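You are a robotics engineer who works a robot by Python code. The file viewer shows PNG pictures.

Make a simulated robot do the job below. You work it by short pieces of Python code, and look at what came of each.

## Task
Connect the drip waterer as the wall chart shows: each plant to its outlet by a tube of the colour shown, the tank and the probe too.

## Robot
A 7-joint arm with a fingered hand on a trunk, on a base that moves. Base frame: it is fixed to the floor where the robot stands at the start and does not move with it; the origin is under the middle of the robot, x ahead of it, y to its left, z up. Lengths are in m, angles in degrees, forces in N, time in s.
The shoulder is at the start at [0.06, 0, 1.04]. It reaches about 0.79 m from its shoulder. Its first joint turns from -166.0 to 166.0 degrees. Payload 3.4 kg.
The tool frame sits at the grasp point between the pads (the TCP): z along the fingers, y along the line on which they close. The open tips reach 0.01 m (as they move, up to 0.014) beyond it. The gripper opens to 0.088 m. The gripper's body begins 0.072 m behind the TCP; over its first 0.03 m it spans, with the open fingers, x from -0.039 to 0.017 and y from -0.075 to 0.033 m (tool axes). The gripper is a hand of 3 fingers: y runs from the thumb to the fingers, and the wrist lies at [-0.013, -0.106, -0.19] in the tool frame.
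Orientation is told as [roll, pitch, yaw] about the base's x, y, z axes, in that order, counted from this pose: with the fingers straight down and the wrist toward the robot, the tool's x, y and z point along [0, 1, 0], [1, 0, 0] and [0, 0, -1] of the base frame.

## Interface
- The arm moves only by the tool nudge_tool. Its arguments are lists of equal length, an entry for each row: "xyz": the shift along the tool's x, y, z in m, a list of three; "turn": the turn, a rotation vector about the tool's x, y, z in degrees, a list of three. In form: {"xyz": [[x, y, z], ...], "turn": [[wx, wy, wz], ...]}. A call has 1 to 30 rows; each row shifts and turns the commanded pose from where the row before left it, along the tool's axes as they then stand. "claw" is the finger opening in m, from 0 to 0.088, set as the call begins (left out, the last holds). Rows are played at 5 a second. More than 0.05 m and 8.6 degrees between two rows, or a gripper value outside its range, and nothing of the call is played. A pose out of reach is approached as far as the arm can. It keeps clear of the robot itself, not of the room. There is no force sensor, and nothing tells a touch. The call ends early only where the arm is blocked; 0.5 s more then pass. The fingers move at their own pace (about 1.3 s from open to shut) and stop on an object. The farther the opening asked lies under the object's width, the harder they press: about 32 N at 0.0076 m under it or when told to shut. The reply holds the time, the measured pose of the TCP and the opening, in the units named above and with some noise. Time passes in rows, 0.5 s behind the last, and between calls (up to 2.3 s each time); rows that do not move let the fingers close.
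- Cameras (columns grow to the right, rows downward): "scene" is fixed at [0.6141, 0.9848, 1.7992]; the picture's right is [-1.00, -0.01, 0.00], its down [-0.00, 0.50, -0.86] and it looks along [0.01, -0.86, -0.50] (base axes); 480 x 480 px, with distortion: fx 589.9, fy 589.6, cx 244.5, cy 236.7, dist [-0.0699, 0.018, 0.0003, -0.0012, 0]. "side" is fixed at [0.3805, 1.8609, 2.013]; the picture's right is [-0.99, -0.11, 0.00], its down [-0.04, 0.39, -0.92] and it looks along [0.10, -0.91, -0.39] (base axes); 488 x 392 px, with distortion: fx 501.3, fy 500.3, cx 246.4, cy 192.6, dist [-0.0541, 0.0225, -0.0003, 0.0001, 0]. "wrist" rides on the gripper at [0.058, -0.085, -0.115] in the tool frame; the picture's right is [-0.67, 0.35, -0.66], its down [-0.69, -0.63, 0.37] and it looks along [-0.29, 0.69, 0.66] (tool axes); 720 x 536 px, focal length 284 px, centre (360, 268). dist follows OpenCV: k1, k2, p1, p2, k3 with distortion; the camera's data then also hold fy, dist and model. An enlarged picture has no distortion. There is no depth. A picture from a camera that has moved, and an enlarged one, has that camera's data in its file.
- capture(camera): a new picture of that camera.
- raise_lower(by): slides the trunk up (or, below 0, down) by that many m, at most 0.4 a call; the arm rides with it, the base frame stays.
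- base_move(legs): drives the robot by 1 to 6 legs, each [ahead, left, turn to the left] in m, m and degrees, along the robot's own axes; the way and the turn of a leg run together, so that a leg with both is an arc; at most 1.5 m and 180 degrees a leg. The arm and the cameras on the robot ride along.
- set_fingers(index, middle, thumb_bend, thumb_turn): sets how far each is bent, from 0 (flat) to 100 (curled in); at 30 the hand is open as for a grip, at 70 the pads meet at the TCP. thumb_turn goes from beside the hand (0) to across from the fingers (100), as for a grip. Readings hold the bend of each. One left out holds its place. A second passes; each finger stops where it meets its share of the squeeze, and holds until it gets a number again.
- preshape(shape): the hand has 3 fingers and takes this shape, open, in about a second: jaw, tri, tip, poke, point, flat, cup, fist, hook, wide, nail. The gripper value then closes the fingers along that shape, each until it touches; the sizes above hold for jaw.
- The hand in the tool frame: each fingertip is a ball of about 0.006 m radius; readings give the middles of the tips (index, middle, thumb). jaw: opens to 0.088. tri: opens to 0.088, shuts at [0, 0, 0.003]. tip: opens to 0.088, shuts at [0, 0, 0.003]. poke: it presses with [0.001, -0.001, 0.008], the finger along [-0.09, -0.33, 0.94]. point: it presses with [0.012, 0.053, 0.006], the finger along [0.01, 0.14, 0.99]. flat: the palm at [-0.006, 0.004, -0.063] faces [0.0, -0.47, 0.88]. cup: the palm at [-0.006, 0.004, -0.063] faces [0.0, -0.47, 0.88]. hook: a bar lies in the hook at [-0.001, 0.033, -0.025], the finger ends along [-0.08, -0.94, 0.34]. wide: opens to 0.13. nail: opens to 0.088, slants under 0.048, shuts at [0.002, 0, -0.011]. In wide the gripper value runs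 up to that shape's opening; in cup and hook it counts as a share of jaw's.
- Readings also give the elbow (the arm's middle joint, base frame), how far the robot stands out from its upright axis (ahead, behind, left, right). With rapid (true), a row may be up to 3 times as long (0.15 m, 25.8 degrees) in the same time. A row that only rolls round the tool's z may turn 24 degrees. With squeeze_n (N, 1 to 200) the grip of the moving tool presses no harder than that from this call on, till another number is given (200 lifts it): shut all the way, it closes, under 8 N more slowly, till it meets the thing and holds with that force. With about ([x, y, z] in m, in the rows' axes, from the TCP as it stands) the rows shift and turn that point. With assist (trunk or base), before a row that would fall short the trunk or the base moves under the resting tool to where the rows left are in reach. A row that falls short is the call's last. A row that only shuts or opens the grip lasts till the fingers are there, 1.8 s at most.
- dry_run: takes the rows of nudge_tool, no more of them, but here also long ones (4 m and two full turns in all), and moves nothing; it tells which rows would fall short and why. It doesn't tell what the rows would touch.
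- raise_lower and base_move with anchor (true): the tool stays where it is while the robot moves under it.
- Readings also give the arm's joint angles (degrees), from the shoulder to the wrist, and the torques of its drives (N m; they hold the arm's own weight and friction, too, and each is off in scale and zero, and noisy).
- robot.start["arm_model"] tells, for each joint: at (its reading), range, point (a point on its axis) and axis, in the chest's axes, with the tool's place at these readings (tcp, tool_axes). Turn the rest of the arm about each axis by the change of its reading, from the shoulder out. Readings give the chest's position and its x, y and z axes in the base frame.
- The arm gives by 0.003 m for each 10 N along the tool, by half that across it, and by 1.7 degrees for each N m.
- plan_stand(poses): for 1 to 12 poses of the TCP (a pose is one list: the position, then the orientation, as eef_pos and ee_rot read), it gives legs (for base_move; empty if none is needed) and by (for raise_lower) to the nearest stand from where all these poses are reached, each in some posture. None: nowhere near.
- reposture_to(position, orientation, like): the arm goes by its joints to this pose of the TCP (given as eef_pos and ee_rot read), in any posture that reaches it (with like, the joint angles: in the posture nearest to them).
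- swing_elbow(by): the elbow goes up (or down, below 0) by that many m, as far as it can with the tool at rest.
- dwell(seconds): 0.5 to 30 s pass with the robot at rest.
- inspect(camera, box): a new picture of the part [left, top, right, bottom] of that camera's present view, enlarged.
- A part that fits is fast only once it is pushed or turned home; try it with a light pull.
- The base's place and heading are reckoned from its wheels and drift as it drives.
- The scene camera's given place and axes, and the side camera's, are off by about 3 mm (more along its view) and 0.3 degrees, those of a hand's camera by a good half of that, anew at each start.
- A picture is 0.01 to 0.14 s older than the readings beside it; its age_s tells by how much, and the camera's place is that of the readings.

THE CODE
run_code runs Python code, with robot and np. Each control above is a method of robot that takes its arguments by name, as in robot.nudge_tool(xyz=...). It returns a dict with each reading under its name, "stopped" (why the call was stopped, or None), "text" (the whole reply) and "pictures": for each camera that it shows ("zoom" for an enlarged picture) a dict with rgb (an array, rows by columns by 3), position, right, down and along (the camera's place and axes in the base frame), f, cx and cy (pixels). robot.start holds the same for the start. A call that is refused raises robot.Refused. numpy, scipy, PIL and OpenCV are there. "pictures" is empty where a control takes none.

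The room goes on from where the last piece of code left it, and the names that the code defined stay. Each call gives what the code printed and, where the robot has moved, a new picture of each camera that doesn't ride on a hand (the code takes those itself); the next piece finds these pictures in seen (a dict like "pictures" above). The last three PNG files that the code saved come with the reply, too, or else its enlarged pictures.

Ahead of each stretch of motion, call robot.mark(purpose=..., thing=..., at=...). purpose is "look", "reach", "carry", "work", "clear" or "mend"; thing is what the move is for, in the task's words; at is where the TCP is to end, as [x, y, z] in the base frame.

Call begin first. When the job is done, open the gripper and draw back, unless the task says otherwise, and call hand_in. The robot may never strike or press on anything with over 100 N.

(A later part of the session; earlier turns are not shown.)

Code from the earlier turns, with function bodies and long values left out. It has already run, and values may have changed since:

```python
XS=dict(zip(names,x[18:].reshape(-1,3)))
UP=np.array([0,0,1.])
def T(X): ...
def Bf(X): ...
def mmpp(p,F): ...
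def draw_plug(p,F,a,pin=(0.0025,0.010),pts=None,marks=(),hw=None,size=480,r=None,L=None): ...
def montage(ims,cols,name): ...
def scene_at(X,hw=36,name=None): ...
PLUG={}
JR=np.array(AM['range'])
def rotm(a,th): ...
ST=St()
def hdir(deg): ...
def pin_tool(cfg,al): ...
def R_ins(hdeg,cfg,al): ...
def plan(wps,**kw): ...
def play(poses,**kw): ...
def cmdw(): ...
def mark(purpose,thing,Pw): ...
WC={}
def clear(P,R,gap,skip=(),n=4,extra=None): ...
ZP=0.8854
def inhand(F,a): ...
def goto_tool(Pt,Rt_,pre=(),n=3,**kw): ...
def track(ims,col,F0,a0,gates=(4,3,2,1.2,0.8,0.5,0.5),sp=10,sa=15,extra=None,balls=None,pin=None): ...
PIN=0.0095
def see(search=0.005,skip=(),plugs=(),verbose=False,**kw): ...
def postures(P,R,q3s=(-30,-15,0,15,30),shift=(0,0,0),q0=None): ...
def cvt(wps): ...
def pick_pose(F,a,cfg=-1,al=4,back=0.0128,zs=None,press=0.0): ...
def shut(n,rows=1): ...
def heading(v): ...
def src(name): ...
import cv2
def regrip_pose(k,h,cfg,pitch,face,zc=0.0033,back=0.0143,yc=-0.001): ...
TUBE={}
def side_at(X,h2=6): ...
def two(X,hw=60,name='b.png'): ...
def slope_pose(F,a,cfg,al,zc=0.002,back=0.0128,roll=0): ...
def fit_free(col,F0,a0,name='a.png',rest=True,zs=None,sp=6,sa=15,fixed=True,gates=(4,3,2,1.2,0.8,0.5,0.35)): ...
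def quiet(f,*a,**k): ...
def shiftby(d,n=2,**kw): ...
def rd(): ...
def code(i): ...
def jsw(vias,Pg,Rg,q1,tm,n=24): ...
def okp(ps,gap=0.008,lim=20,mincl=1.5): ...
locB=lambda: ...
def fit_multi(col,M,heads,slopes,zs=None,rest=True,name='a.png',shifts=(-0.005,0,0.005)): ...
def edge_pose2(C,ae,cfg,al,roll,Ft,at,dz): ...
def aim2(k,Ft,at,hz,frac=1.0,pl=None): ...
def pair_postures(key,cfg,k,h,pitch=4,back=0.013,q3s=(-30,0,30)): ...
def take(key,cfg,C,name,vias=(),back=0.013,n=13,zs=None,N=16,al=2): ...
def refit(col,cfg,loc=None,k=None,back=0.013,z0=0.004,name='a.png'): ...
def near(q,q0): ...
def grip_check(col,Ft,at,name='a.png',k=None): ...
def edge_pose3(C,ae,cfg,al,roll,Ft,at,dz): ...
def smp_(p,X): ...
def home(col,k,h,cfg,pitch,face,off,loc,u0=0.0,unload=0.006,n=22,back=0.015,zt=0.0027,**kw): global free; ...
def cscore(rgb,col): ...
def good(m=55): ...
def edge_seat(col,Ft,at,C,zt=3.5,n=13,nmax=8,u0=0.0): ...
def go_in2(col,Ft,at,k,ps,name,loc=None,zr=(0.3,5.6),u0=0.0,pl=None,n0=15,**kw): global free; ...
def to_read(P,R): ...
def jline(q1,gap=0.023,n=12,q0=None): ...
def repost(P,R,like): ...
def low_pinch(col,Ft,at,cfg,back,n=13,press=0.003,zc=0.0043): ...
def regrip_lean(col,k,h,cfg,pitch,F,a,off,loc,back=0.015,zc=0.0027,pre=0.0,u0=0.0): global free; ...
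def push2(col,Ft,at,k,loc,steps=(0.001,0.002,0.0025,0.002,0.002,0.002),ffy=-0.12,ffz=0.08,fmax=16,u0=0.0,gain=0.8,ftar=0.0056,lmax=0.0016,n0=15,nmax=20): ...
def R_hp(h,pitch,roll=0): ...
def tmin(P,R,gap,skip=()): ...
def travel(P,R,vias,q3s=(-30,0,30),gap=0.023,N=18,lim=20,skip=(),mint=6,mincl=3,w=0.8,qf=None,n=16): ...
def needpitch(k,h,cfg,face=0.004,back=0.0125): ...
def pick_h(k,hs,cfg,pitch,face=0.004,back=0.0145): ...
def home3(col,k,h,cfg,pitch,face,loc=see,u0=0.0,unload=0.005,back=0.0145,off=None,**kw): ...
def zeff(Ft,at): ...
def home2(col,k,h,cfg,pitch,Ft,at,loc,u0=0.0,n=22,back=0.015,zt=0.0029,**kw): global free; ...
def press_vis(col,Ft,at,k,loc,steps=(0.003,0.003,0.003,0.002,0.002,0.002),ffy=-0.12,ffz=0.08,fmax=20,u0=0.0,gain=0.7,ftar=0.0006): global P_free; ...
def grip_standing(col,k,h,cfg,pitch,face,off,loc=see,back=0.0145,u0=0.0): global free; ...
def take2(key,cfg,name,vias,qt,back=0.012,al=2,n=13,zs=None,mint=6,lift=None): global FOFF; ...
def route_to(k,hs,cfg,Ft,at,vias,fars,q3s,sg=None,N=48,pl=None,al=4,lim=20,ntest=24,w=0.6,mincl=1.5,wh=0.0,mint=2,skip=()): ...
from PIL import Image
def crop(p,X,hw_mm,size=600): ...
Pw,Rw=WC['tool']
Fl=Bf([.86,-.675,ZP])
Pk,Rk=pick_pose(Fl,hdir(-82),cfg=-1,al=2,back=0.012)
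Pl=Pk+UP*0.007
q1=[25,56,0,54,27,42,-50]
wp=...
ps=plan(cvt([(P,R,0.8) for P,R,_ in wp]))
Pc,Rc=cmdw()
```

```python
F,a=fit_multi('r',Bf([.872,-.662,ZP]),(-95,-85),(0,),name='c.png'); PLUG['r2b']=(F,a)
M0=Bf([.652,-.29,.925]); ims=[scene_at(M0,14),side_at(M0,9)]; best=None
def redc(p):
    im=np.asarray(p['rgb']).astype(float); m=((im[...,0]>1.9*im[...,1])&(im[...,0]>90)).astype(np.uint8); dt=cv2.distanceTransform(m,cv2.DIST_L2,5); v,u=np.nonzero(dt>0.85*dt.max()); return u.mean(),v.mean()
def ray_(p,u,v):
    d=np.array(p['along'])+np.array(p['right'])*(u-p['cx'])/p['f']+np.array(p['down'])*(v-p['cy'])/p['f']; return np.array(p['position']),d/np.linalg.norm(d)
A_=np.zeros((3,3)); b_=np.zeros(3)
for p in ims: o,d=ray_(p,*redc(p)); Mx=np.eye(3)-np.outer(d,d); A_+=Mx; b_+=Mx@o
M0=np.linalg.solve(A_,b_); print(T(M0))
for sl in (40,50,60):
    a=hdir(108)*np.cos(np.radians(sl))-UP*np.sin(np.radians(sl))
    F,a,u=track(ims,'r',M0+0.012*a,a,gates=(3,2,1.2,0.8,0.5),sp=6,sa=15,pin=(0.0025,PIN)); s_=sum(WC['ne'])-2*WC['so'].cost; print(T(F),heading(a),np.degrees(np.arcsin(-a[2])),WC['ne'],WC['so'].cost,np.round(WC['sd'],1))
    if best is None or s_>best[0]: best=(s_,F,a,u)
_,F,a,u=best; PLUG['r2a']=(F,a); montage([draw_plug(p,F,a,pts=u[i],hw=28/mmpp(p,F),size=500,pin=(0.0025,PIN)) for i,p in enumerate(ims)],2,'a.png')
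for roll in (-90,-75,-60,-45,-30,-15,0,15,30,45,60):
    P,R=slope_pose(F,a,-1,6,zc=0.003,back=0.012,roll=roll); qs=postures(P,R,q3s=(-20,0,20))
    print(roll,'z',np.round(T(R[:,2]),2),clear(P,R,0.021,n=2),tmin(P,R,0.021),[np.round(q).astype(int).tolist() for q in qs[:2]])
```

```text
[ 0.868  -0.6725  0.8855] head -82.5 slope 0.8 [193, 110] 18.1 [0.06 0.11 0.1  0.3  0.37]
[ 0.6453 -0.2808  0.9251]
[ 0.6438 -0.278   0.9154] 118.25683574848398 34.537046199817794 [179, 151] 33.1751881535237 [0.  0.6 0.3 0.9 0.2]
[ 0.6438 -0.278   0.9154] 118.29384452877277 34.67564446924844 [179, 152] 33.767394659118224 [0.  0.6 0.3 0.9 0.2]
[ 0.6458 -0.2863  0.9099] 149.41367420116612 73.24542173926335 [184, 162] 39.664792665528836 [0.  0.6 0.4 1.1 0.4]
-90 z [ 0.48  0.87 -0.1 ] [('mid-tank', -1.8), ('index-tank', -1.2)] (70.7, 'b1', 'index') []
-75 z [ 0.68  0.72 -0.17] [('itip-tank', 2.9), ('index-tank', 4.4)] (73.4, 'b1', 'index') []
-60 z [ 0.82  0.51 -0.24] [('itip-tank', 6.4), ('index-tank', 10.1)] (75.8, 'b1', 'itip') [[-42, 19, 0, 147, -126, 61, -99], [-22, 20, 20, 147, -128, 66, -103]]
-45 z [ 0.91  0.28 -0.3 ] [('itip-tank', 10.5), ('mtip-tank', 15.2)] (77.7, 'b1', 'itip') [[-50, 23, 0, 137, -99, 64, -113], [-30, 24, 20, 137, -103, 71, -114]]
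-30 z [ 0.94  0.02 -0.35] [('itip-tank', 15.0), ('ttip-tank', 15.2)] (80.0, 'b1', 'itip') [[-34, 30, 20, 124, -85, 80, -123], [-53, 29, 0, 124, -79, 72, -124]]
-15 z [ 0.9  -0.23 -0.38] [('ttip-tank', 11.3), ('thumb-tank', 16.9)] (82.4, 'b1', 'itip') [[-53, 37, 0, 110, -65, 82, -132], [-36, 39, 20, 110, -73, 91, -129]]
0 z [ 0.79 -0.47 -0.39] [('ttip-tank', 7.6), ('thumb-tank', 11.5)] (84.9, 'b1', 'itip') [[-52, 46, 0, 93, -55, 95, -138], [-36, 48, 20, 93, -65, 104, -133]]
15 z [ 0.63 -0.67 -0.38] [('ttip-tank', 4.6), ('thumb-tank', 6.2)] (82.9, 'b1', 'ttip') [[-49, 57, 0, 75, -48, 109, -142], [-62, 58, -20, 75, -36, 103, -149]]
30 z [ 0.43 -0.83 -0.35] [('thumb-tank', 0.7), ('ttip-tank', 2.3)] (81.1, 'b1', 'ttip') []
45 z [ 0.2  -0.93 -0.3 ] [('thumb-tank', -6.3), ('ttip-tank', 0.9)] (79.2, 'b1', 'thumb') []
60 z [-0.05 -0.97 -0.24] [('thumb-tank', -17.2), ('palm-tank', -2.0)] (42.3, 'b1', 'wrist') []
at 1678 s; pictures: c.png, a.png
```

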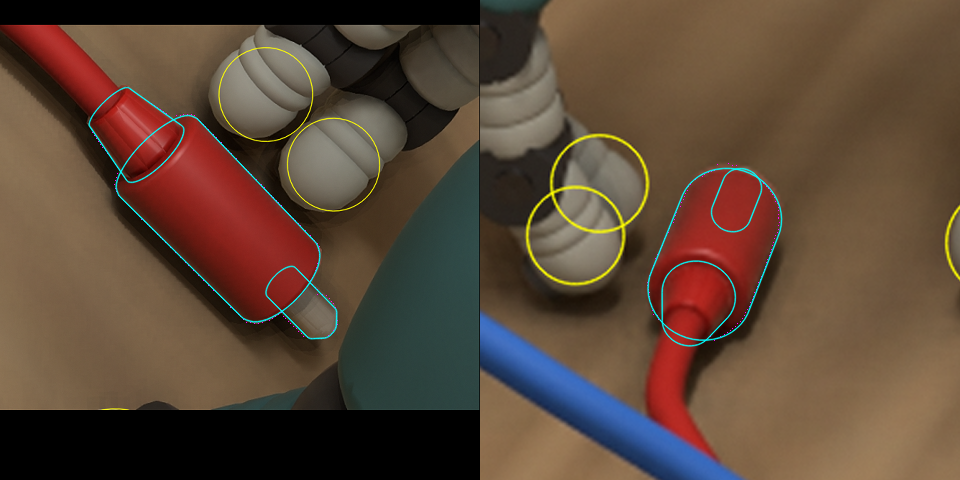

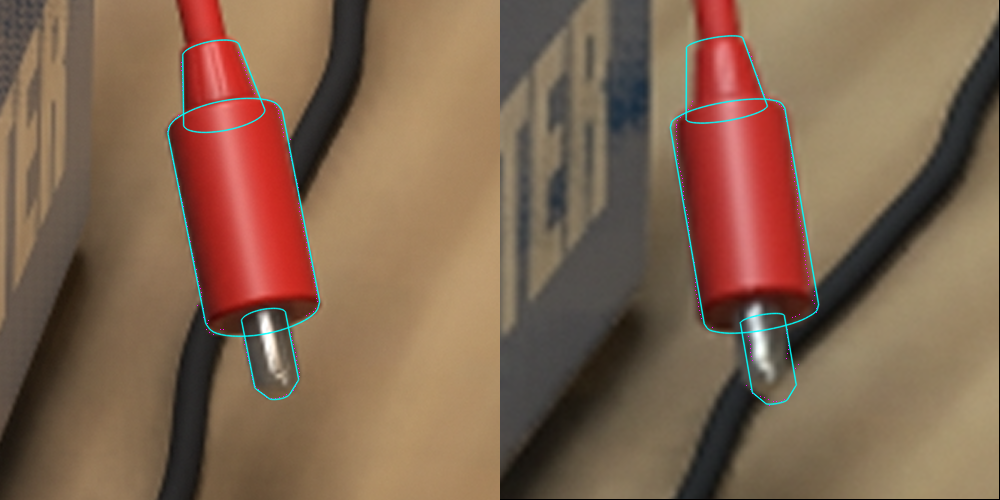

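```python
a=hdir(118.3)*np.cos(np.radians(35))-UP*np.sin(np.radians(35)); F=Bf([.6438,-.278,.9154]); PLUG['r2a']=(F,a)
for roll in (-100,-90,-80,-70,-60,-50,-40,-25,0):
    P,R=slope_pose(F,a,-1,6,zc=0.003,back=0.012,roll=roll); qs=postures(P,R,q3s=(-30,0,30))
    print(roll,'z',np.round(T(R[:,2]),2),clear(P,R,0.021,n=2),tmin(P,R,0.021)[0],[np.round(q).astype(int).tolist() for q in qs[:3]])
print(JR.T); print(ST.last['joint angles'])
```

```text
-100 z [0.77 0.63 0.08] [('mid-table', -5.1), ('palm-table', 3.3)] 84.4 []
-90 z [ 0.84  0.55 -0.06] [('mid-table', -1.4), ('itip-tank', 9.1)] 83.1 []
-80 z [ 0.87  0.45 -0.2 ] [('mid-table', 3.3), ('itip-tank', 11.9)] 81.9 [[-7, 7, 30, 146, -118, 33, -82], [-37, 6, 0, 146, -119, 31, -79], [-67, 7, -30, 146, -120, 28, -76]]
-70 z [ 0.87  0.35 -0.34] [('mid-table', 8.9), ('itip-tank', 14.7)] 80.8 [[-39, 6, 0, 139, -85, 31, -109], [-10, 7, 30, 139, -87, 34, -109], [-39, 6, 0, 139, 95, -31, 71]]
-60 z [ 0.85  0.23 -0.47] [('ttip-tank', 12.5), ('mid-table', 15.0)] 79.1 [[-12, 10, 30, 131, -65, 41, -128], [-41, 9, 0, 131, -60, 38, -131], [-70, 10, -30, 131, -54, 34, -135]]
-50 z [ 0.8   0.11 -0.58] [('ttip-tank', 10.1), ('thumb-tank', 14.5)] 77.2 [[-13, 15, 30, 122, -53, 52, -138], [-41, 13, 0, 122, -45, 48, -144], [-69, 15, -30, 122, -36, 44, -150]]
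-40 z [ 0.73 -0.01 -0.68] [('ttip-tank', 7.8), ('thumb-tank', 11.1)] 75.5 [[-14, 21, 30, 112, -46, 64, -144], [-41, 18, 0, 112, -36, 59, -151], [-67, 21, -30, 112, -25, 55, -159]]
-25 z [ 0.57 -0.18 -0.8 ] [('ttip-tank', 5.0), ('thumb-tank', 6.0)] 64.7 [[-16, 32, 30, 96, -40, 82, -148], [-39, 29, 0, 96, -27, 76, -157], [-63, 32, -30, 96, -13, 73, -167]]
0 z [ 0.23 -0.43 -0.87] [('thumb-tank', -2.9), ('ttip-tank', 1.9)] 28.6 [[-36, 50, 0, 65, -19, 107, -161], [-19, 53, 30, 65, -36, 112, -150], [-19, 53, 30, 65, 144, -112, 30]]
[[-164.  -84. -147.    2. -164. -115. -172.]
 [ 164.  118.  147.  147.  164.  115.  172.]]
[39.0, 58.7, 28.6, 54.7, -6.9, 39.1, -34.7]
at 1678 s; pictures: none, as the robot has not moved
```

```python
Pk,Rk=slope_pose(F,a,-1,6,zc=0.003,back=0.012,roll=-58); Pw,Rw=WC['tool']; FOFF=Pw-cmdw()[0]
TUBE['r2']=np.vstack([np.linspace(Bf([.864,-.64,.882]),Bf([.78,-.5,.885]),15),np.linspace(Bf([.78,-.5,.885]),Bf([.674,-.345,.957]),20)])
Pa=Pk-Rk[:,2]*0.018
ps=travel(Pa,Rk,[(0.1,Pw+UP*0.05),(0.35,Bf([.76,-.60,1.03])),(0.65,Bf([.60,-.42,1.03])),(0.88,Pa-Rk[:,2]*0.035+UP*0.008)],q3s=(-20,0,20),qf=lambda q:q[5]<0,N=30,mint=2,n=22)
if ps:
    mark('reach','red plug for plant E',Pk); r=quiet(play,ps,claw=0.023,squeeze_n=20); print(r['stopped'],r['joint angles'])
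    quiet(see); print(T(WC['tool'][0]-cmdw()[0])); F,a=fit_free('r',F,a,rest=False,name='c.png',sa=8); Ft,at=inhand(F,a); print(np.round((Ft-0.012*at)*1000,1),np.round(at,3))
```

```text
[[-23, 6, 20, 132, 123, -42, 47], [-42, 5, 0, 132, 125, -41, 45], [-62, 6, -20, 132, 127, -40, 44]]
no path [(26, 0.19), (24, 0.186), (24, 0.187), (20, 0.038), (14, 0.079), (21, 0.153), (16, 0.058), (25, 0.212)]
at 1678 s; pictures: none, as the robot has not moved
```

```python
print(src('repost')); print(src('jline'))
ps=travel(Pa,Rk,[(0.1,Pw+UP*0.05),(0.35,Bf([.76,-.60,1.03])),(0.65,Bf([.60,-.42,1.03])),(0.88,Pa-Rk[:,2]*0.035+UP*0.008)],q3s=(-20,0,20),qf=lambda q:q[5]>0,N=30,mint=2,n=22)
for h in (40,44):
  for p_ in (6,10,16):
    P,R=regrip_pose('E',h,-1,p_,0.005,back=0.012); print(h,p_,[np.round(q).astype(int).tolist() for q in postures(P,R,q3s=(-30,-10,10,30))])
```

```text
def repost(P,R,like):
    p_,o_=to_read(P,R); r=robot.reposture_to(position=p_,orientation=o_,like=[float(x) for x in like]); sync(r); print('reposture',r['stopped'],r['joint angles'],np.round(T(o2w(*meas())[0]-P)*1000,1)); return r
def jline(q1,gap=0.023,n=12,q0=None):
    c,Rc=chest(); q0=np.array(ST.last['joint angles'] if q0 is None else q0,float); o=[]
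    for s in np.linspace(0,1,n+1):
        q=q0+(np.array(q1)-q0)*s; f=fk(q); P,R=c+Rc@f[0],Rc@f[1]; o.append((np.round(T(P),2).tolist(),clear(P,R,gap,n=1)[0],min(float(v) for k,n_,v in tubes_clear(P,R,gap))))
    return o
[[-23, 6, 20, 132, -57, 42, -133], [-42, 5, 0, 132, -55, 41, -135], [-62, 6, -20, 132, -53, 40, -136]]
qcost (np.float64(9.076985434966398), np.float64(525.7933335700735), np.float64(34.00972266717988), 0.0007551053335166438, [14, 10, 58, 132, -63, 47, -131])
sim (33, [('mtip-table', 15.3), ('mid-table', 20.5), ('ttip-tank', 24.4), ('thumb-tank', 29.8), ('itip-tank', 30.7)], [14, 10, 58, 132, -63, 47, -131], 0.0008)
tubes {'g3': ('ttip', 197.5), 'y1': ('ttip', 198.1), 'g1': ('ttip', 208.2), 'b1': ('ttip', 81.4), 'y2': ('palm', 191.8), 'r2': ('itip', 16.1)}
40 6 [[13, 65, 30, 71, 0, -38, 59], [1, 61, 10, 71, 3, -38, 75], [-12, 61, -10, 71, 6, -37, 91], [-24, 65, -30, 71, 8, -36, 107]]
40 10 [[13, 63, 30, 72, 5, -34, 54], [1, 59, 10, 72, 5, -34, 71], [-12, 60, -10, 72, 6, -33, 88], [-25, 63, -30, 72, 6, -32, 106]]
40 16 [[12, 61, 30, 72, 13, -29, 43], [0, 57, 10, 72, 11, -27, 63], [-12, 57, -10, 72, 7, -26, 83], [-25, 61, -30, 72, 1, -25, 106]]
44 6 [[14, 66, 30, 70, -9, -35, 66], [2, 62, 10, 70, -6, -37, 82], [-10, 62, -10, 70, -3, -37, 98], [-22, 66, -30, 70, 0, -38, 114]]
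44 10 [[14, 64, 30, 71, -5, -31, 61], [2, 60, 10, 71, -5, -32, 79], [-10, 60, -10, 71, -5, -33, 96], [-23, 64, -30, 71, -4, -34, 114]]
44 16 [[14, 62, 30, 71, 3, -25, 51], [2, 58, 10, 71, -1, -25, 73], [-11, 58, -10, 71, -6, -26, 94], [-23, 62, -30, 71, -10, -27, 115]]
at 1678 s; pictures: none, as the robot has not moved
```

```python
Pc,Rc=cmdw(); Pup=Pc+Bf([-.04,.02,.11]); Pb=Pk-Rk[:,2]*0.04+UP*0.035
qb=[q for q in postures(Pb,Rk,q3s=(20,)) if q[5]<0][0]; qu=near(min(postures(Pup,Rc,q3s=(28,)),key=lambda q:np.abs(q-ST.last['joint angles']).sum()),np.array(ST.last['joint angles'])); print(np.round(qb),np.round(qu))
J=jline(qb,q0=qu); print(J)
if min(j[1][1] for j in J)>15 and min(j[2] for j in J)>15:
    mark('reach','red plug for plant E',Pk); r=quiet(play,plan([(Pc+UP*0.04,Rc,2),(Pup,Rc,2)]),claw=0.04); r=repost(Pb,Rk,qb); quiet(see); FOFF=WC['tool'][0]-cmdw()[0]; print(T(FOFF))
    r=quiet(goto_tool,Pa,Rk,n=3,claw=0.023); quiet(see); print(r['stopped'],r['joint angles'],T(WC['tool'][0]-cmdw()[0])); F,a=fit_free('r',F,a,rest=False,name='c.png',sa=8); Ft,at=inhand(F,a); print(np.round((Ft-0.012*at)*1000,1),np.round(at,3))
```

```text
[-24.  -5.  20. 133. 135. -47.  35.] [ 42.  40.  28.  64.  -1.  47. -34.]
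[([0.82, -0.64, 1.0], ('wrist-rwall', 51.6), 110.5), ([0.85, -0.56, 1.02], ('ttip-pump', 97.8), 125.6), ([0.87, -0.48, 1.04], ('mid-tubeF', 101.7), 76.5), ([0.87, -0.41, 1.06], ('ttip-tube5', 104.6), 28.5), ([0.87, -0.35, 1.08], ('ttip-tube5', 91.8), -2.6), ([0.86, -0.31, 1.09], ('mtip-tube5', 102.0), -4.9), ([0.84, -0.28, 1.1], ('mtip-tube4', 100.3), 11.1), ([0.82, -0.26, 1.09], ('flange-tubeT', 89.6), -4.0), ([0.8, -0.25, 1.08], ('palm-tubeT', 61.8), 7.3), ([0.76, -0.25, 1.06], ('mid-tubeT', 29.2), 5.3), ([0.72, -0.26, 1.03], ('mid-tubeT', 8.2), -8.2), ([0.67, -0.28, 1.01], ('mid-tank', 23.0), 28.8), ([0.61, -0.3, 0.98], ('itip-tank', 53.5), 60.1)]
at 1678 s; pictures: none, as the robot has not moved
```

```python
Cn=[]
for U in ([.80,-.64,1.0],[.72,-.62,1.01],[.66,-.60,1.02]):
    qs=postures(Bf(U),Rc,q3s=(25,)); 
    if not qs: continue
    qu=min(qs,key=lambda q:np.abs(q-ST.last['joint angles']).sum())
    for B_ in ([.60,-.33,.99],[.60,-.38,1.0],[.60,-.44,1.01],[.62,-.50,1.01]):
        for qb in postures(Bf(B_),Rk,q3s=(0,25)):
            if qb[5]<0:
                J=jline(qb,q0=qu); Cn.append((min(min(j[1][1] for j in J),min(j[2] for j in J)),U,B_,qb,J))
for c in Cn: print(round(c[0]),c[1],c[2],np.round(c[3]).astype(int).tolist())
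```

```text
5 [0.8, -0.64, 1.0] [0.6, -0.33, 0.99] [-41, -13, 0, 139, 134, -48, 31]
8 [0.8, -0.64, 1.0] [0.6, -0.33, 0.99] [-14, -15, 25, 139, 142, -44, 25]
30 [0.8, -0.64, 1.0] [0.6, -0.38, 1.0] [-31, -22, 0, 144, 136, -44, 20]
37 [0.8, -0.64, 1.0] [0.6, -0.38, 1.0] [-2, -24, 25, 144, 151, -38, 8]
53 [0.8, -0.64, 1.0] [0.62, -0.5, 1.01] [3, -25, 0, 145, 154, -29, -23]
20 [0.72, -0.62, 1.01] [0.6, -0.33, 0.99] [-41, -13, 0, 139, 134, -48, 31]
21 [0.72, -0.62, 1.01] [0.6, -0.33, 0.99] [-14, -15, 25, 139, 142, -44, 25]
61 [0.72, -0.62, 1.01] [0.6, -0.38, 1.0] [-31, -22, 0, 144, 136, -44, 20]
62 [0.72, -0.62, 1.01] [0.6, -0.38, 1.0] [-2, -24, 25, 144, 151, -38, 8]
73 [0.72, -0.62, 1.01] [0.62, -0.5, 1.01] [3, -25, 0, 145, 154, -29, -23]
33 [0.66, -0.6, 1.02] [0.6, -0.33, 0.99] [-41, -13, 0, 139, 134, -48, 31]
34 [0.66, -0.6, 1.02] [0.6, -0.33, 0.99] [-14, -15, 25, 139, 142, -44, 25]
68 [0.66, -0.6, 1.02] [0.6, -0.38, 1.0] [-31, -22, 0, 144, 136, -44, 20]
70 [0.66, -0.6, 1.02] [0.6, -0.38, 1.0] [-2, -24, 25, 144, 151, -38, 8]
93 [0.66, -0.6, 1.02] [0.62, -0.5, 1.01] [3, -25, 0, 145, 154, -29, -23]
at 1678 s; pictures: none, as the robot has not moved
```

```python
Pc,Rc=cmdw(); qb=[-14,-15,25,139,142,-44,25]
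mark('reach','red plug for plant E',Pk); r=quiet(play,plan([(Pc+UP*0.04,Rc,2),(Bf([.79,-.645,.99]),Rc,2),(Bf([.66,-.60,1.02]),Rc,3)]),claw=0.03); print(r['joint angles'])
J=jline(qb); print(min(j[1][1] for j in J),min(j[2] for j in J))
if min(j[1][1] for j in J)>20 and min(j[2] for j in J)>20:
    r=repost(Bf([.60,-.33,.99]),Rk,qb); quiet(see); FOFF=WC['tool'][0]-cmdw()[0]; print(T(FOFF))
    r=quiet(goto_tool,Pa,Rk,pre=[(Pa-Rk[:,2]*0.018+UP*0.006,Rk,3)],n=2,claw=0.023); quiet(see); print(r['stopped'],r['joint angles'],T(WC['tool'][0]-cmdw()[0])); F,a=fit_free('r',F,a,rest=False,name='c.png',sa=8); Ft,at=inhand(F,a); print(np.round((Ft-0.012*at)*1000,1),np.round(at,3))
```

```text
[81.2, -0.4, 51.0, 114.0, 32.2, 40.3, -59.2]
34.3 36.2
reposture None [-13.0, -14.6, 25.6, 138.9, 141.7, -43.4, 25.0] [ 0.1 -1.   1. ]
[-0.0007  0.0011 -0.0015]
None [-12.3, 6.4, 30.4, 131.7, 121.6, -43.1, 47.2] [-0.0012  0.0011 -0.0015]
[ 0.6446 -0.2811  0.9134] head 120.4 slope 43.0 [107, 173] 15.3 [0.03 0.07 0.07 0.35 0.24]
[-0.5  0.7 21.9] [-0.979  0.135  0.152]
at 1686 s; pictures: scene, side, c.png
```

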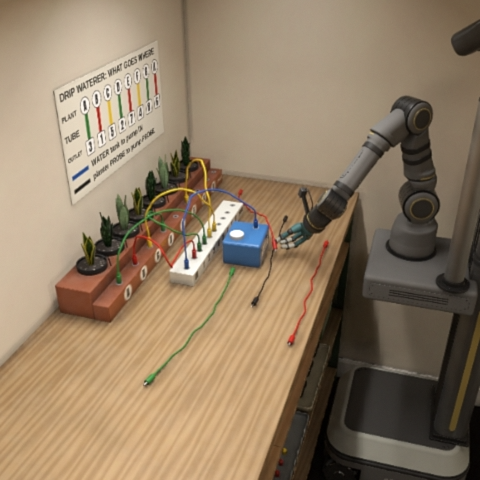

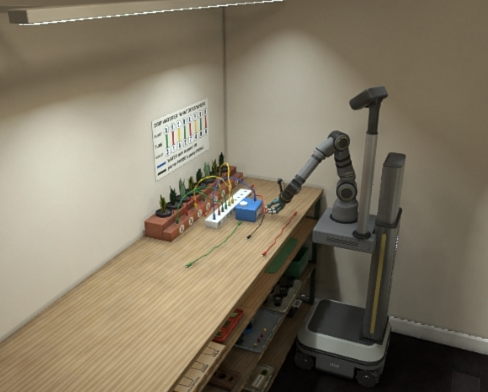

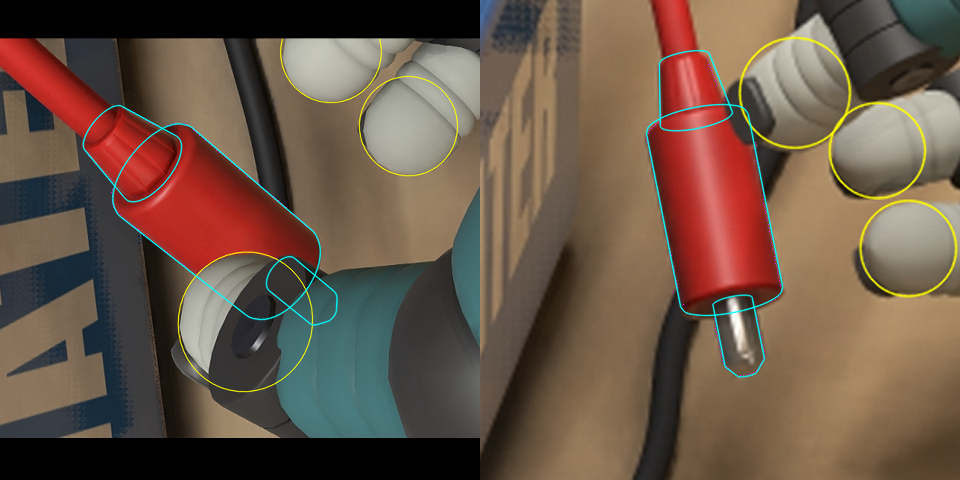

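```python
def air2(col,F,a,cfg,al=2,zc=0.0031,back=0.012,n=13,pl=None):
    Pw,Rw=WC['tool']; v=Rw@pin_tool(cfg,al); ax=np.cross(v,a); Rk=rotm(ax/np.linalg.norm(ax),np.arcsin(np.linalg.norm(ax)))@Rw; Pk=F-a*back-Rk@np.array([-0.002,-0.0007,zc]); print('  clear',clear(Pk,Rk,0.022,n=3))
    r=quiet(goto_tool,Pk-Rk[:,2]*0.001,Rk,pre=[(Pk-Rk[:,2]*0.011,Rk,2.5)],n=2.5); quiet(see)
    F,a=fit_free(col,F,a,rest=False,name='c.png',gates=(2,1.2,0.8,0.5,0.35),sa=4); Ft,at=inhand(F,a); G=Ft-back*at; print('  grip point',np.round(G*1000,1),np.round(at,2))
    e=WC['tool'][1]@(G-[-0.002,-0.0007,zc])
    if WC['ne'][0]<40 or np.linalg.norm(e)>0.006: return None
    z0=rd(); r=shiftby(e,2); print('  moved',np.round((rd()-z0)*1000,1),'asked',np.round(T(e)*1000,1)); quiet(shut,7); quiet(shut,10); quiet(shut,n)
    return grip_check(col,np.array([-0.002,-0.0007,zc])+back*at,at)
g=air2('r',F,a,-1,al=3)
if g: Ft,at,z,al_=g
for n in ['yl','R_safe','good']: print(src(n))
```

```text
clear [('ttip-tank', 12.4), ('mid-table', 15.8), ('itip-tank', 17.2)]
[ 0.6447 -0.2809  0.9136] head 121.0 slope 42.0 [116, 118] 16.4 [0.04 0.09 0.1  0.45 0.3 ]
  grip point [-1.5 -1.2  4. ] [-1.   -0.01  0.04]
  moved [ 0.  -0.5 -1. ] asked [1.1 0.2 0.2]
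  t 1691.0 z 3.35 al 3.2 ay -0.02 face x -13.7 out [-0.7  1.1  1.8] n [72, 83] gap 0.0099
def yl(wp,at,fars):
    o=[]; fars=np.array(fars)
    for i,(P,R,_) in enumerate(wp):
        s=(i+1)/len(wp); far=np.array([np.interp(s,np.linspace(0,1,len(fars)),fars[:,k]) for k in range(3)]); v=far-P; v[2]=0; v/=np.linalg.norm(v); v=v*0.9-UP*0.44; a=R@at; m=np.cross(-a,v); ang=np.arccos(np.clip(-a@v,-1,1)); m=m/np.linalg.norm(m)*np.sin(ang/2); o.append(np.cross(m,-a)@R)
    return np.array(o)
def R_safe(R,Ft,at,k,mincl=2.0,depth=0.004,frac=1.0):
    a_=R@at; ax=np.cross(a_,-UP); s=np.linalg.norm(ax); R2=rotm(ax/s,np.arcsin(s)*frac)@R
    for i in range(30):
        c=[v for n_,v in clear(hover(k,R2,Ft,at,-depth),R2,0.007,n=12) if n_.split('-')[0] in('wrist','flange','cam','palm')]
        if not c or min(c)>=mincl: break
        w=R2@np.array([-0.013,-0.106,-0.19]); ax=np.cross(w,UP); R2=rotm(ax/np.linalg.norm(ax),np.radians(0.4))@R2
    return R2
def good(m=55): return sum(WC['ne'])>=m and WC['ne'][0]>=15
at 1691 s; pictures: scene, side, c.png, a.png
```

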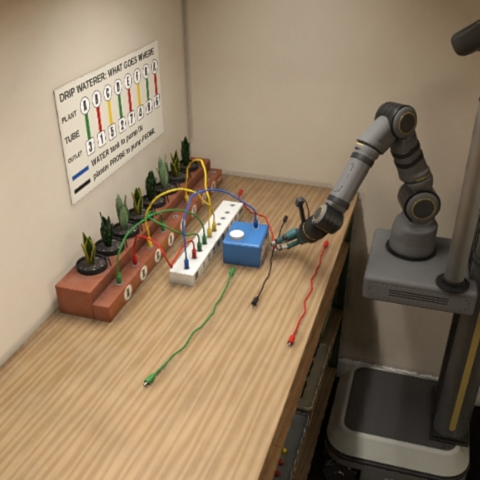

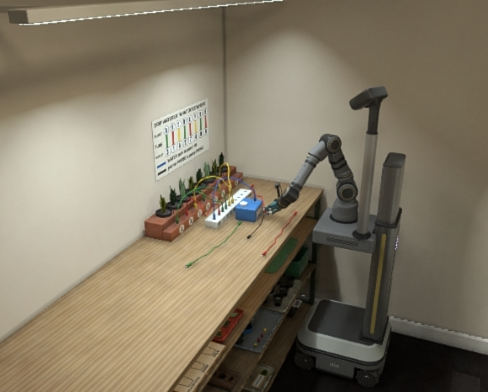

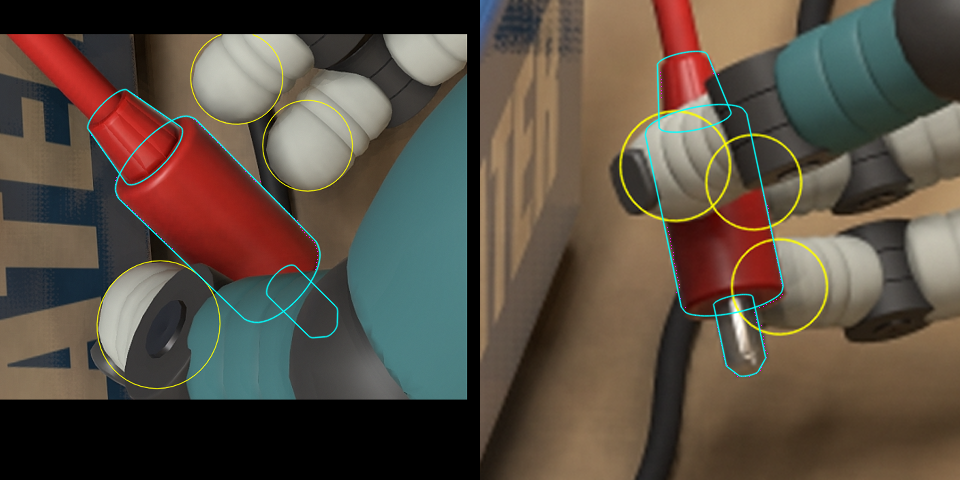

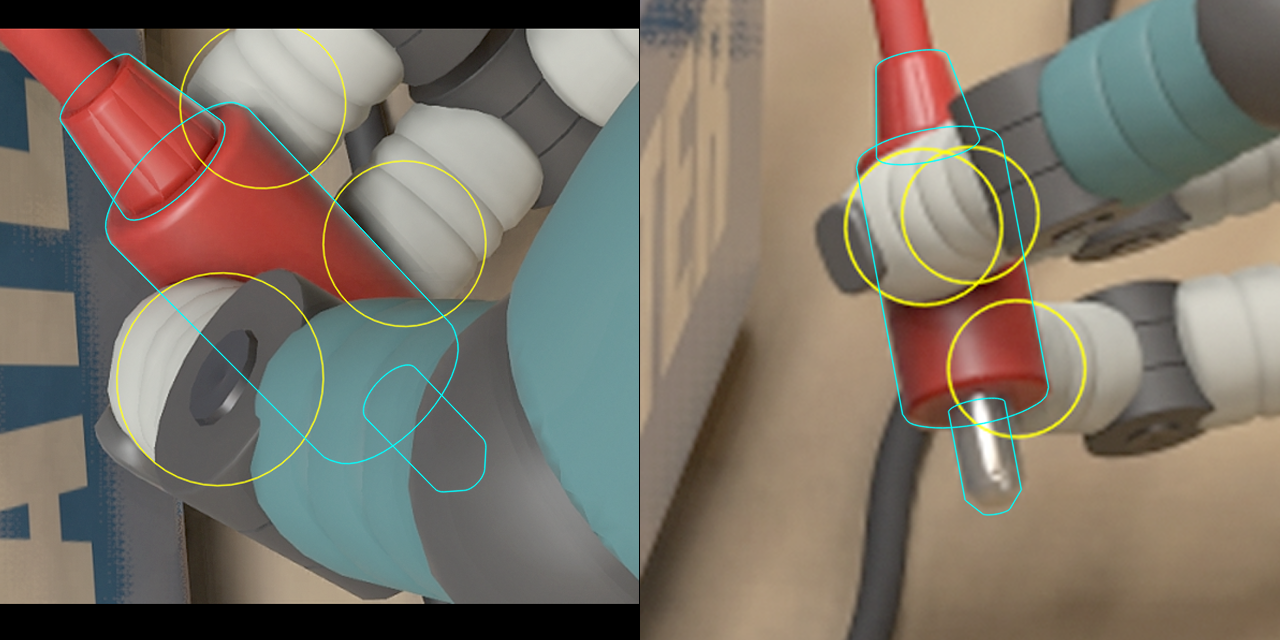

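```python
TUBE.pop('r2',None); quiet(see); far=Bf([.866,-.64,ZP])
ps=route_to('E',(42,45),-1,Ft,at,[(0.12,Bf([.64,-.31,.975])),(0.3,Bf([.665,-.40,1.015])),(0.5,Bf([.76,-.45,1.025])),(0.7,Bf([.87,-.432,1.0])),(0.88,Bf([.963,-.374,.98]))],[far,far],(0,25),al=8,w=0.8,mint=-3,sg=-1)
if ps: Ft,at,face=go_in2('r',Ft,at,'E',ps,'red plug into plant E',n0=14,nmax=18,ftar=0.005); two(XS['E']+UP*0.015,14,'b.png'); two(Bf([.88,-.46,.96]),70,'c.png')
```

```text
[(42, [11, 62, 25, 71, 0, -32, 64]), (45, [12, 62, 25, 70, -8, -30, 70]), (42, [-5, 59, 0, 71, 0, -32, 86]), (45, [-4, 59, 0, 70, -8, -32, 92])]
h 42 cost 1.2 rot 85 10.9 s end clear [('flange-pump', -0.8), ('mid-ledge', 1.8), ('mtip-ledge', 2.7)] tilt [-5.8 -1.3]
plug [(116, 46), (110, 47), (103, 50), (100, 57), (95, 61), (96, 60), (102, 60), (110, 61), (123, 67), (144, 78), (174, 83), (-167, 84)]
out [ 0.33  0.35  0.42  0.44  0.41  0.26  0.06 -0.17 -0.4  -0.63 -0.73 -0.76]
qcost (np.float64(8.962808106469211), np.float64(378.44855576247875), np.float64(31.444430145241807), 6.433261687622619e-05, [3, 60, 12, 70, -1, -31, 77])
sim (21, [('mid-box', 1.9), ('mid-pots', 2.9), ('itip-box', 4.5), ('itip-pots', 5.3), ('ttip-tank', 14.9)], [3, 60, 12, 70, -1, -31, 77], 0.0001)
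tubes {'g3': ('cam', 112.8), 'y1': ('flange', 38.9), 'g1': ('ttip', 78.1), 'b1': ('ttip', 50.0), 'y2': ('index', 13.6)}
  tip [-1.1   1.95  5.59] tilt [-8.3  2.4] Mt [-2.3 -1.2  4. ] al 3.7 [51, 99] 15.0 t-c [-2.5  1.2 -1.7] gap 0.0093
  tip [-1.05  1.98  5.46] tilt [-8.2  2.4] Mt [-2.3 -1.2  4. ] al 3.8 [50, 98] 14.8 t-c [-2.6  1.3 -1.7] gap 0.0093
  tip [ 1.37 -0.99  2.56] tilt [-5.6 -1.5] Mt [-2.2 -1.3  4. ] al 4.7 [53, 92] 11.3 t-c [-1.4  0.2 -1.7] gap 0.0089
  mouth [ 0.9836 -0.3572  0.9532] [-4.9 -0.2  4.7]
   face 7.6 tilt [-4.5 -1.5] Mt [-2.6 -1.   4. ] al 5.5 [58, 87] 9.9
push 1.0 n 14.0 dz -1.4 [ 0.982  -0.3587  0.9518] force [0.5 0.9 5. ] tip x [ 3.9 -8.9 -1.1] pitch [10, 3] None
   face 7.1 tilt [-2.5  0. ] Mt [-2.4 -1.2  3.8] al 8.1 [56, 90] 10.0
push 3.0 n 14.0 dz -0.2 [ 0.9809 -0.3593  0.9516] force [-1.9 -0.2  7.7] tip x [ 3.9 -9.6 -1.1] pitch [10, 2] None
   face 6.4 tilt [-1.4  0.4] Mt [-2.2 -1.2  3.8] al 9.5 [67, 89] 10.2
push 5.5 n 18.0 dz -1.0 [ 0.9816 -0.3581  0.9506] force [-2.8 -0.9  9.7] tip x [ 3.9 -7.9 -0.2] pitch [10, 3] None
   face 5.8 tilt [ 0.5 -0.8] Mt [-1.7 -0.1  5. ] al 10.3 [51, 90] 11.5
at 1702 s; pictures: scene, side, a.png, b.png, c.png
```

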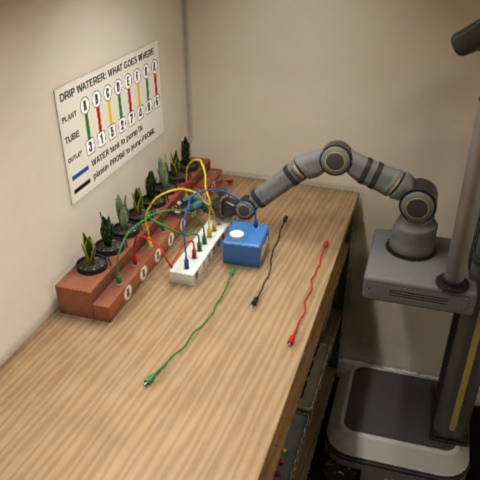

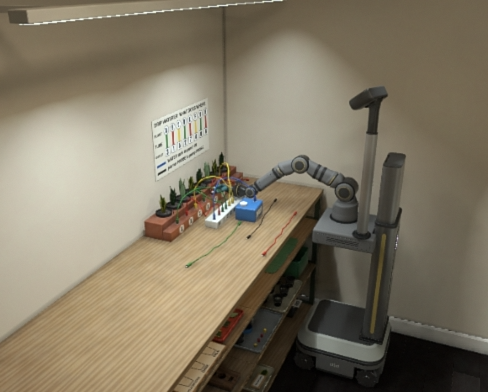

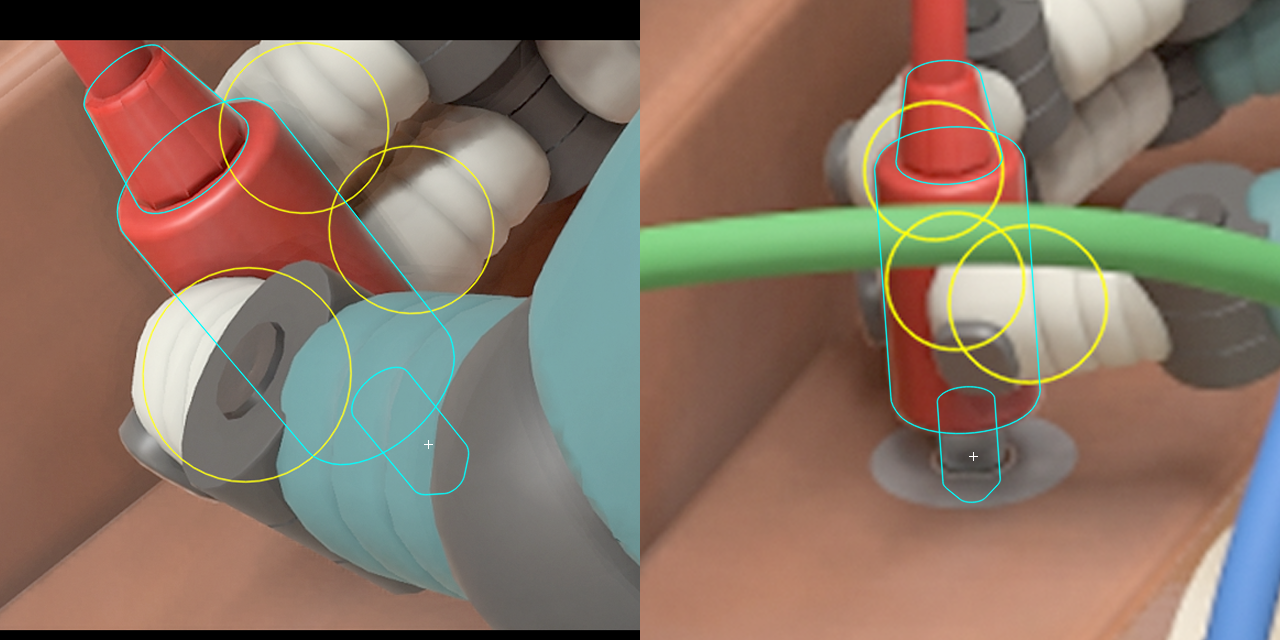

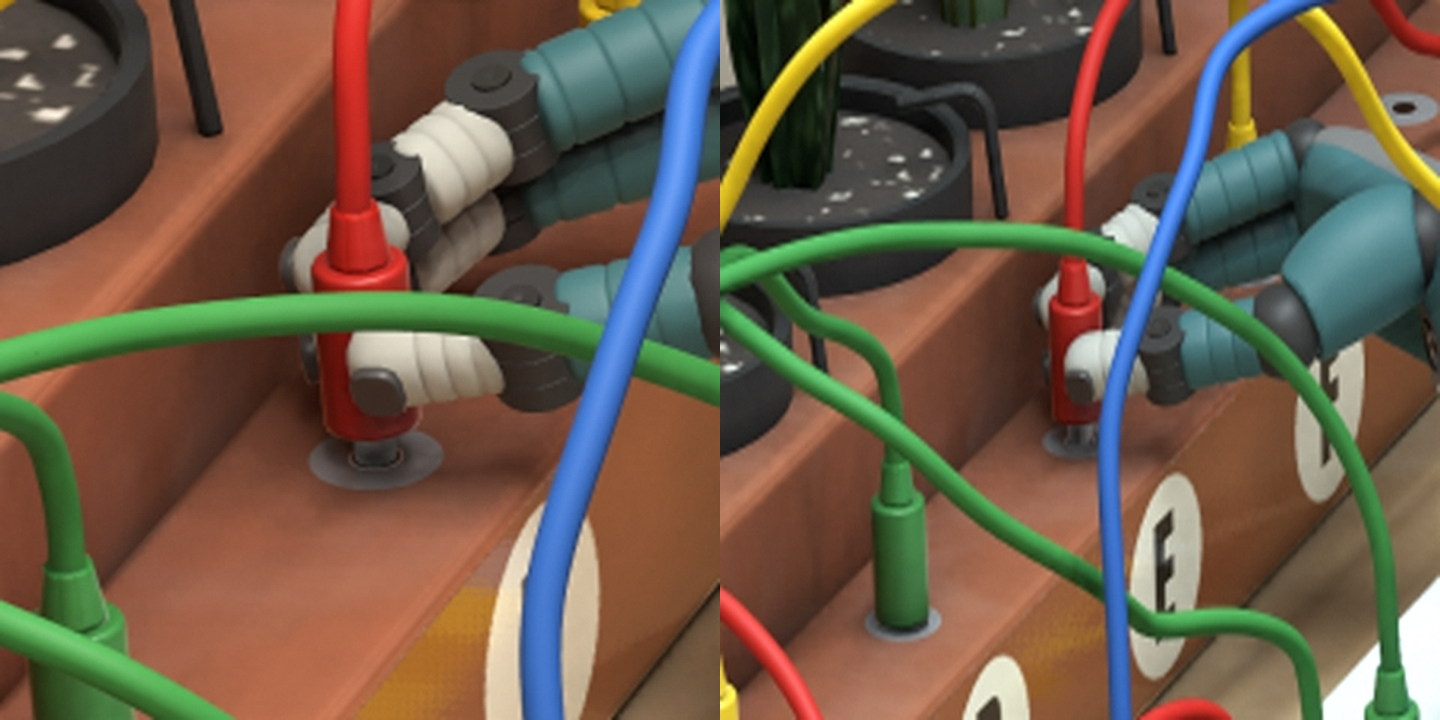

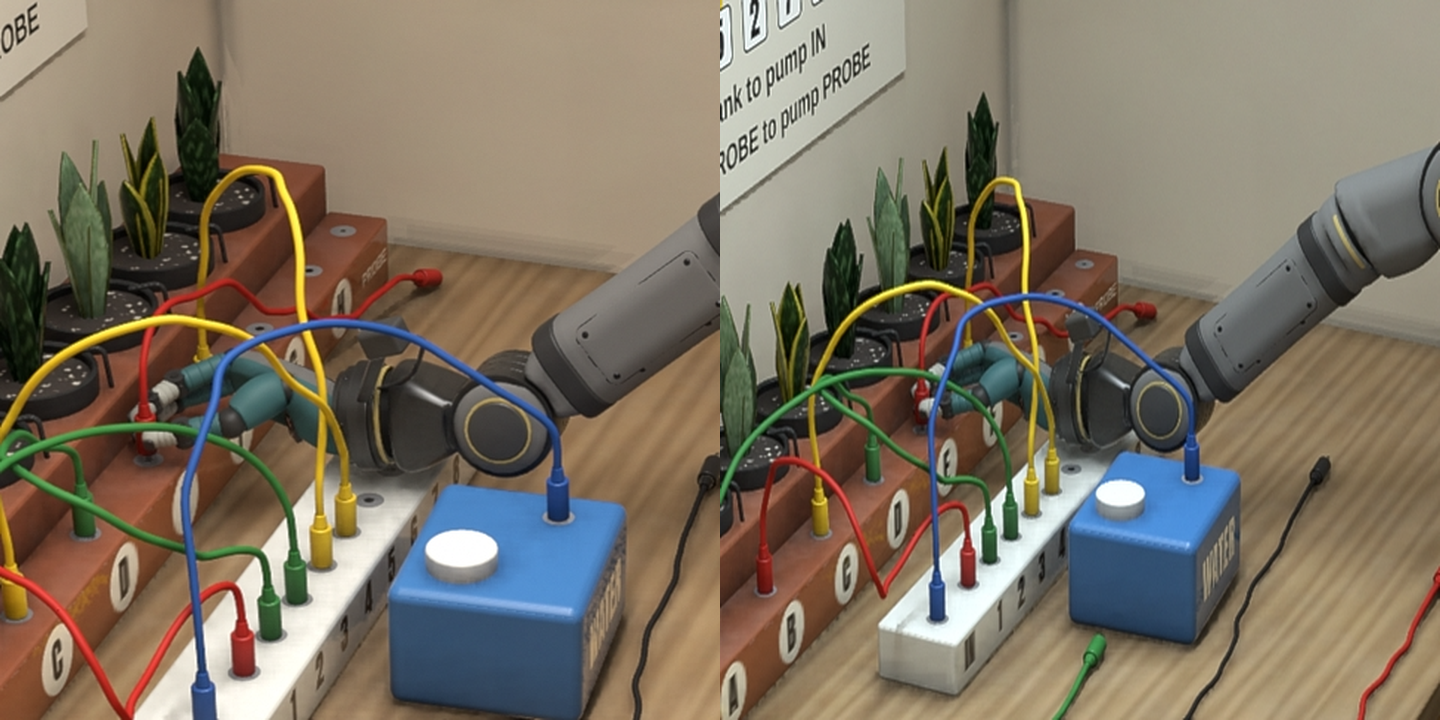

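```python
off=WC['tool'][0]-cmdw()[0]; print(T(off)); print([(p_,clear(*regrip_pose('E',42,-1,p_,0.0,back=0.0145),0.008,n=3)) for p_ in (11,13,15)])
Ft,at,face=home3('r','E',42,-1,13,0.0055,unload=0.005,back=0.0145,off=Bf([-.0015,.0005,-.0015])); two(XS['E']+UP*0.015,14,'b.png')
```

```text
[-0.0022 -0.      0.0029]
[(11, [('mid-ledge', 1.2), ('mtip-ledge', 1.5), ('flange-pump', 1.9)]), (13, [('mid-ledge', 1.5), ('mtip-ledge', 1.5), ('mid-box', 6.2)]), (15, [('mtip-ledge', 1.5), ('mid-ledge', 1.8), ('mid-box', 6.4)])]
  clear [('mid-ledge', 1.5), ('mtip-ledge', 1.5), ('mid-box', 6.1)]
  grip point [-2.  -1.8  3.4] face [0.1 0.4 5.5] tilt [ 0.1 -0.7] [81, 85] 7.6 t-c [-1.   0.3 -1.4]
   face 5.3 tilt [0.5 2.4] Mt [-4.   0.4  4.1] al 15.1 [59, 93] 9.6
   zeff 2.9
   face 5.5 tilt [1.4 5.4] Mt [-5.8  0.8  4.1] al 17.7 [44, 88] 10.7
push 3.0 dz -1.7 [ 0.9826 -0.3586  0.952 ] force [ 3.  -1.6  8.8] tip x [ 1.2 -9.1  0. ] pitch [14, 0] None
   face 5.3 tilt [-0.5  3.4] Mt [-4.7  0.3  2.8] al 15.5 [55, 94] 11.0
push 6.0 dz 0.6 [ 0.9813 -0.3578  0.9526] force [ 3.2 -2.2 11.2] tip x [ 2.1 -9.1 -0.1] pitch [14, 0] None
   face 5.0 tilt [0.6 1.9] Mt [-4.6  0.6  3.1] al 15.6 [39, 91] 9.9
push 9.0 dz -1.0 [ 0.9821 -0.3569  0.9516] force [ 8.1 -1.7 13.7] tip x [ 2.1 -9.1 -1.2] pitch [14, 0] None
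   face 4.1 tilt [1.4 0. ] Mt [-4.6  1.   3.4] al 15.4 [43, 88] 12.2
push 11.0 dz -3.7 [ 0.9814 -0.3565  0.9479] force [13.3 -0.8  9.7] tip x [ 2.1 -9.1 -1.2] pitch [15, -1] None
   face -0.1 tilt [ 0.7 -1.3] Mt [-5.1  1.2  3.6] al 14.7 [40, 74] 8.6
at 1712 s; pictures: scene, side, a.png, b.png
```

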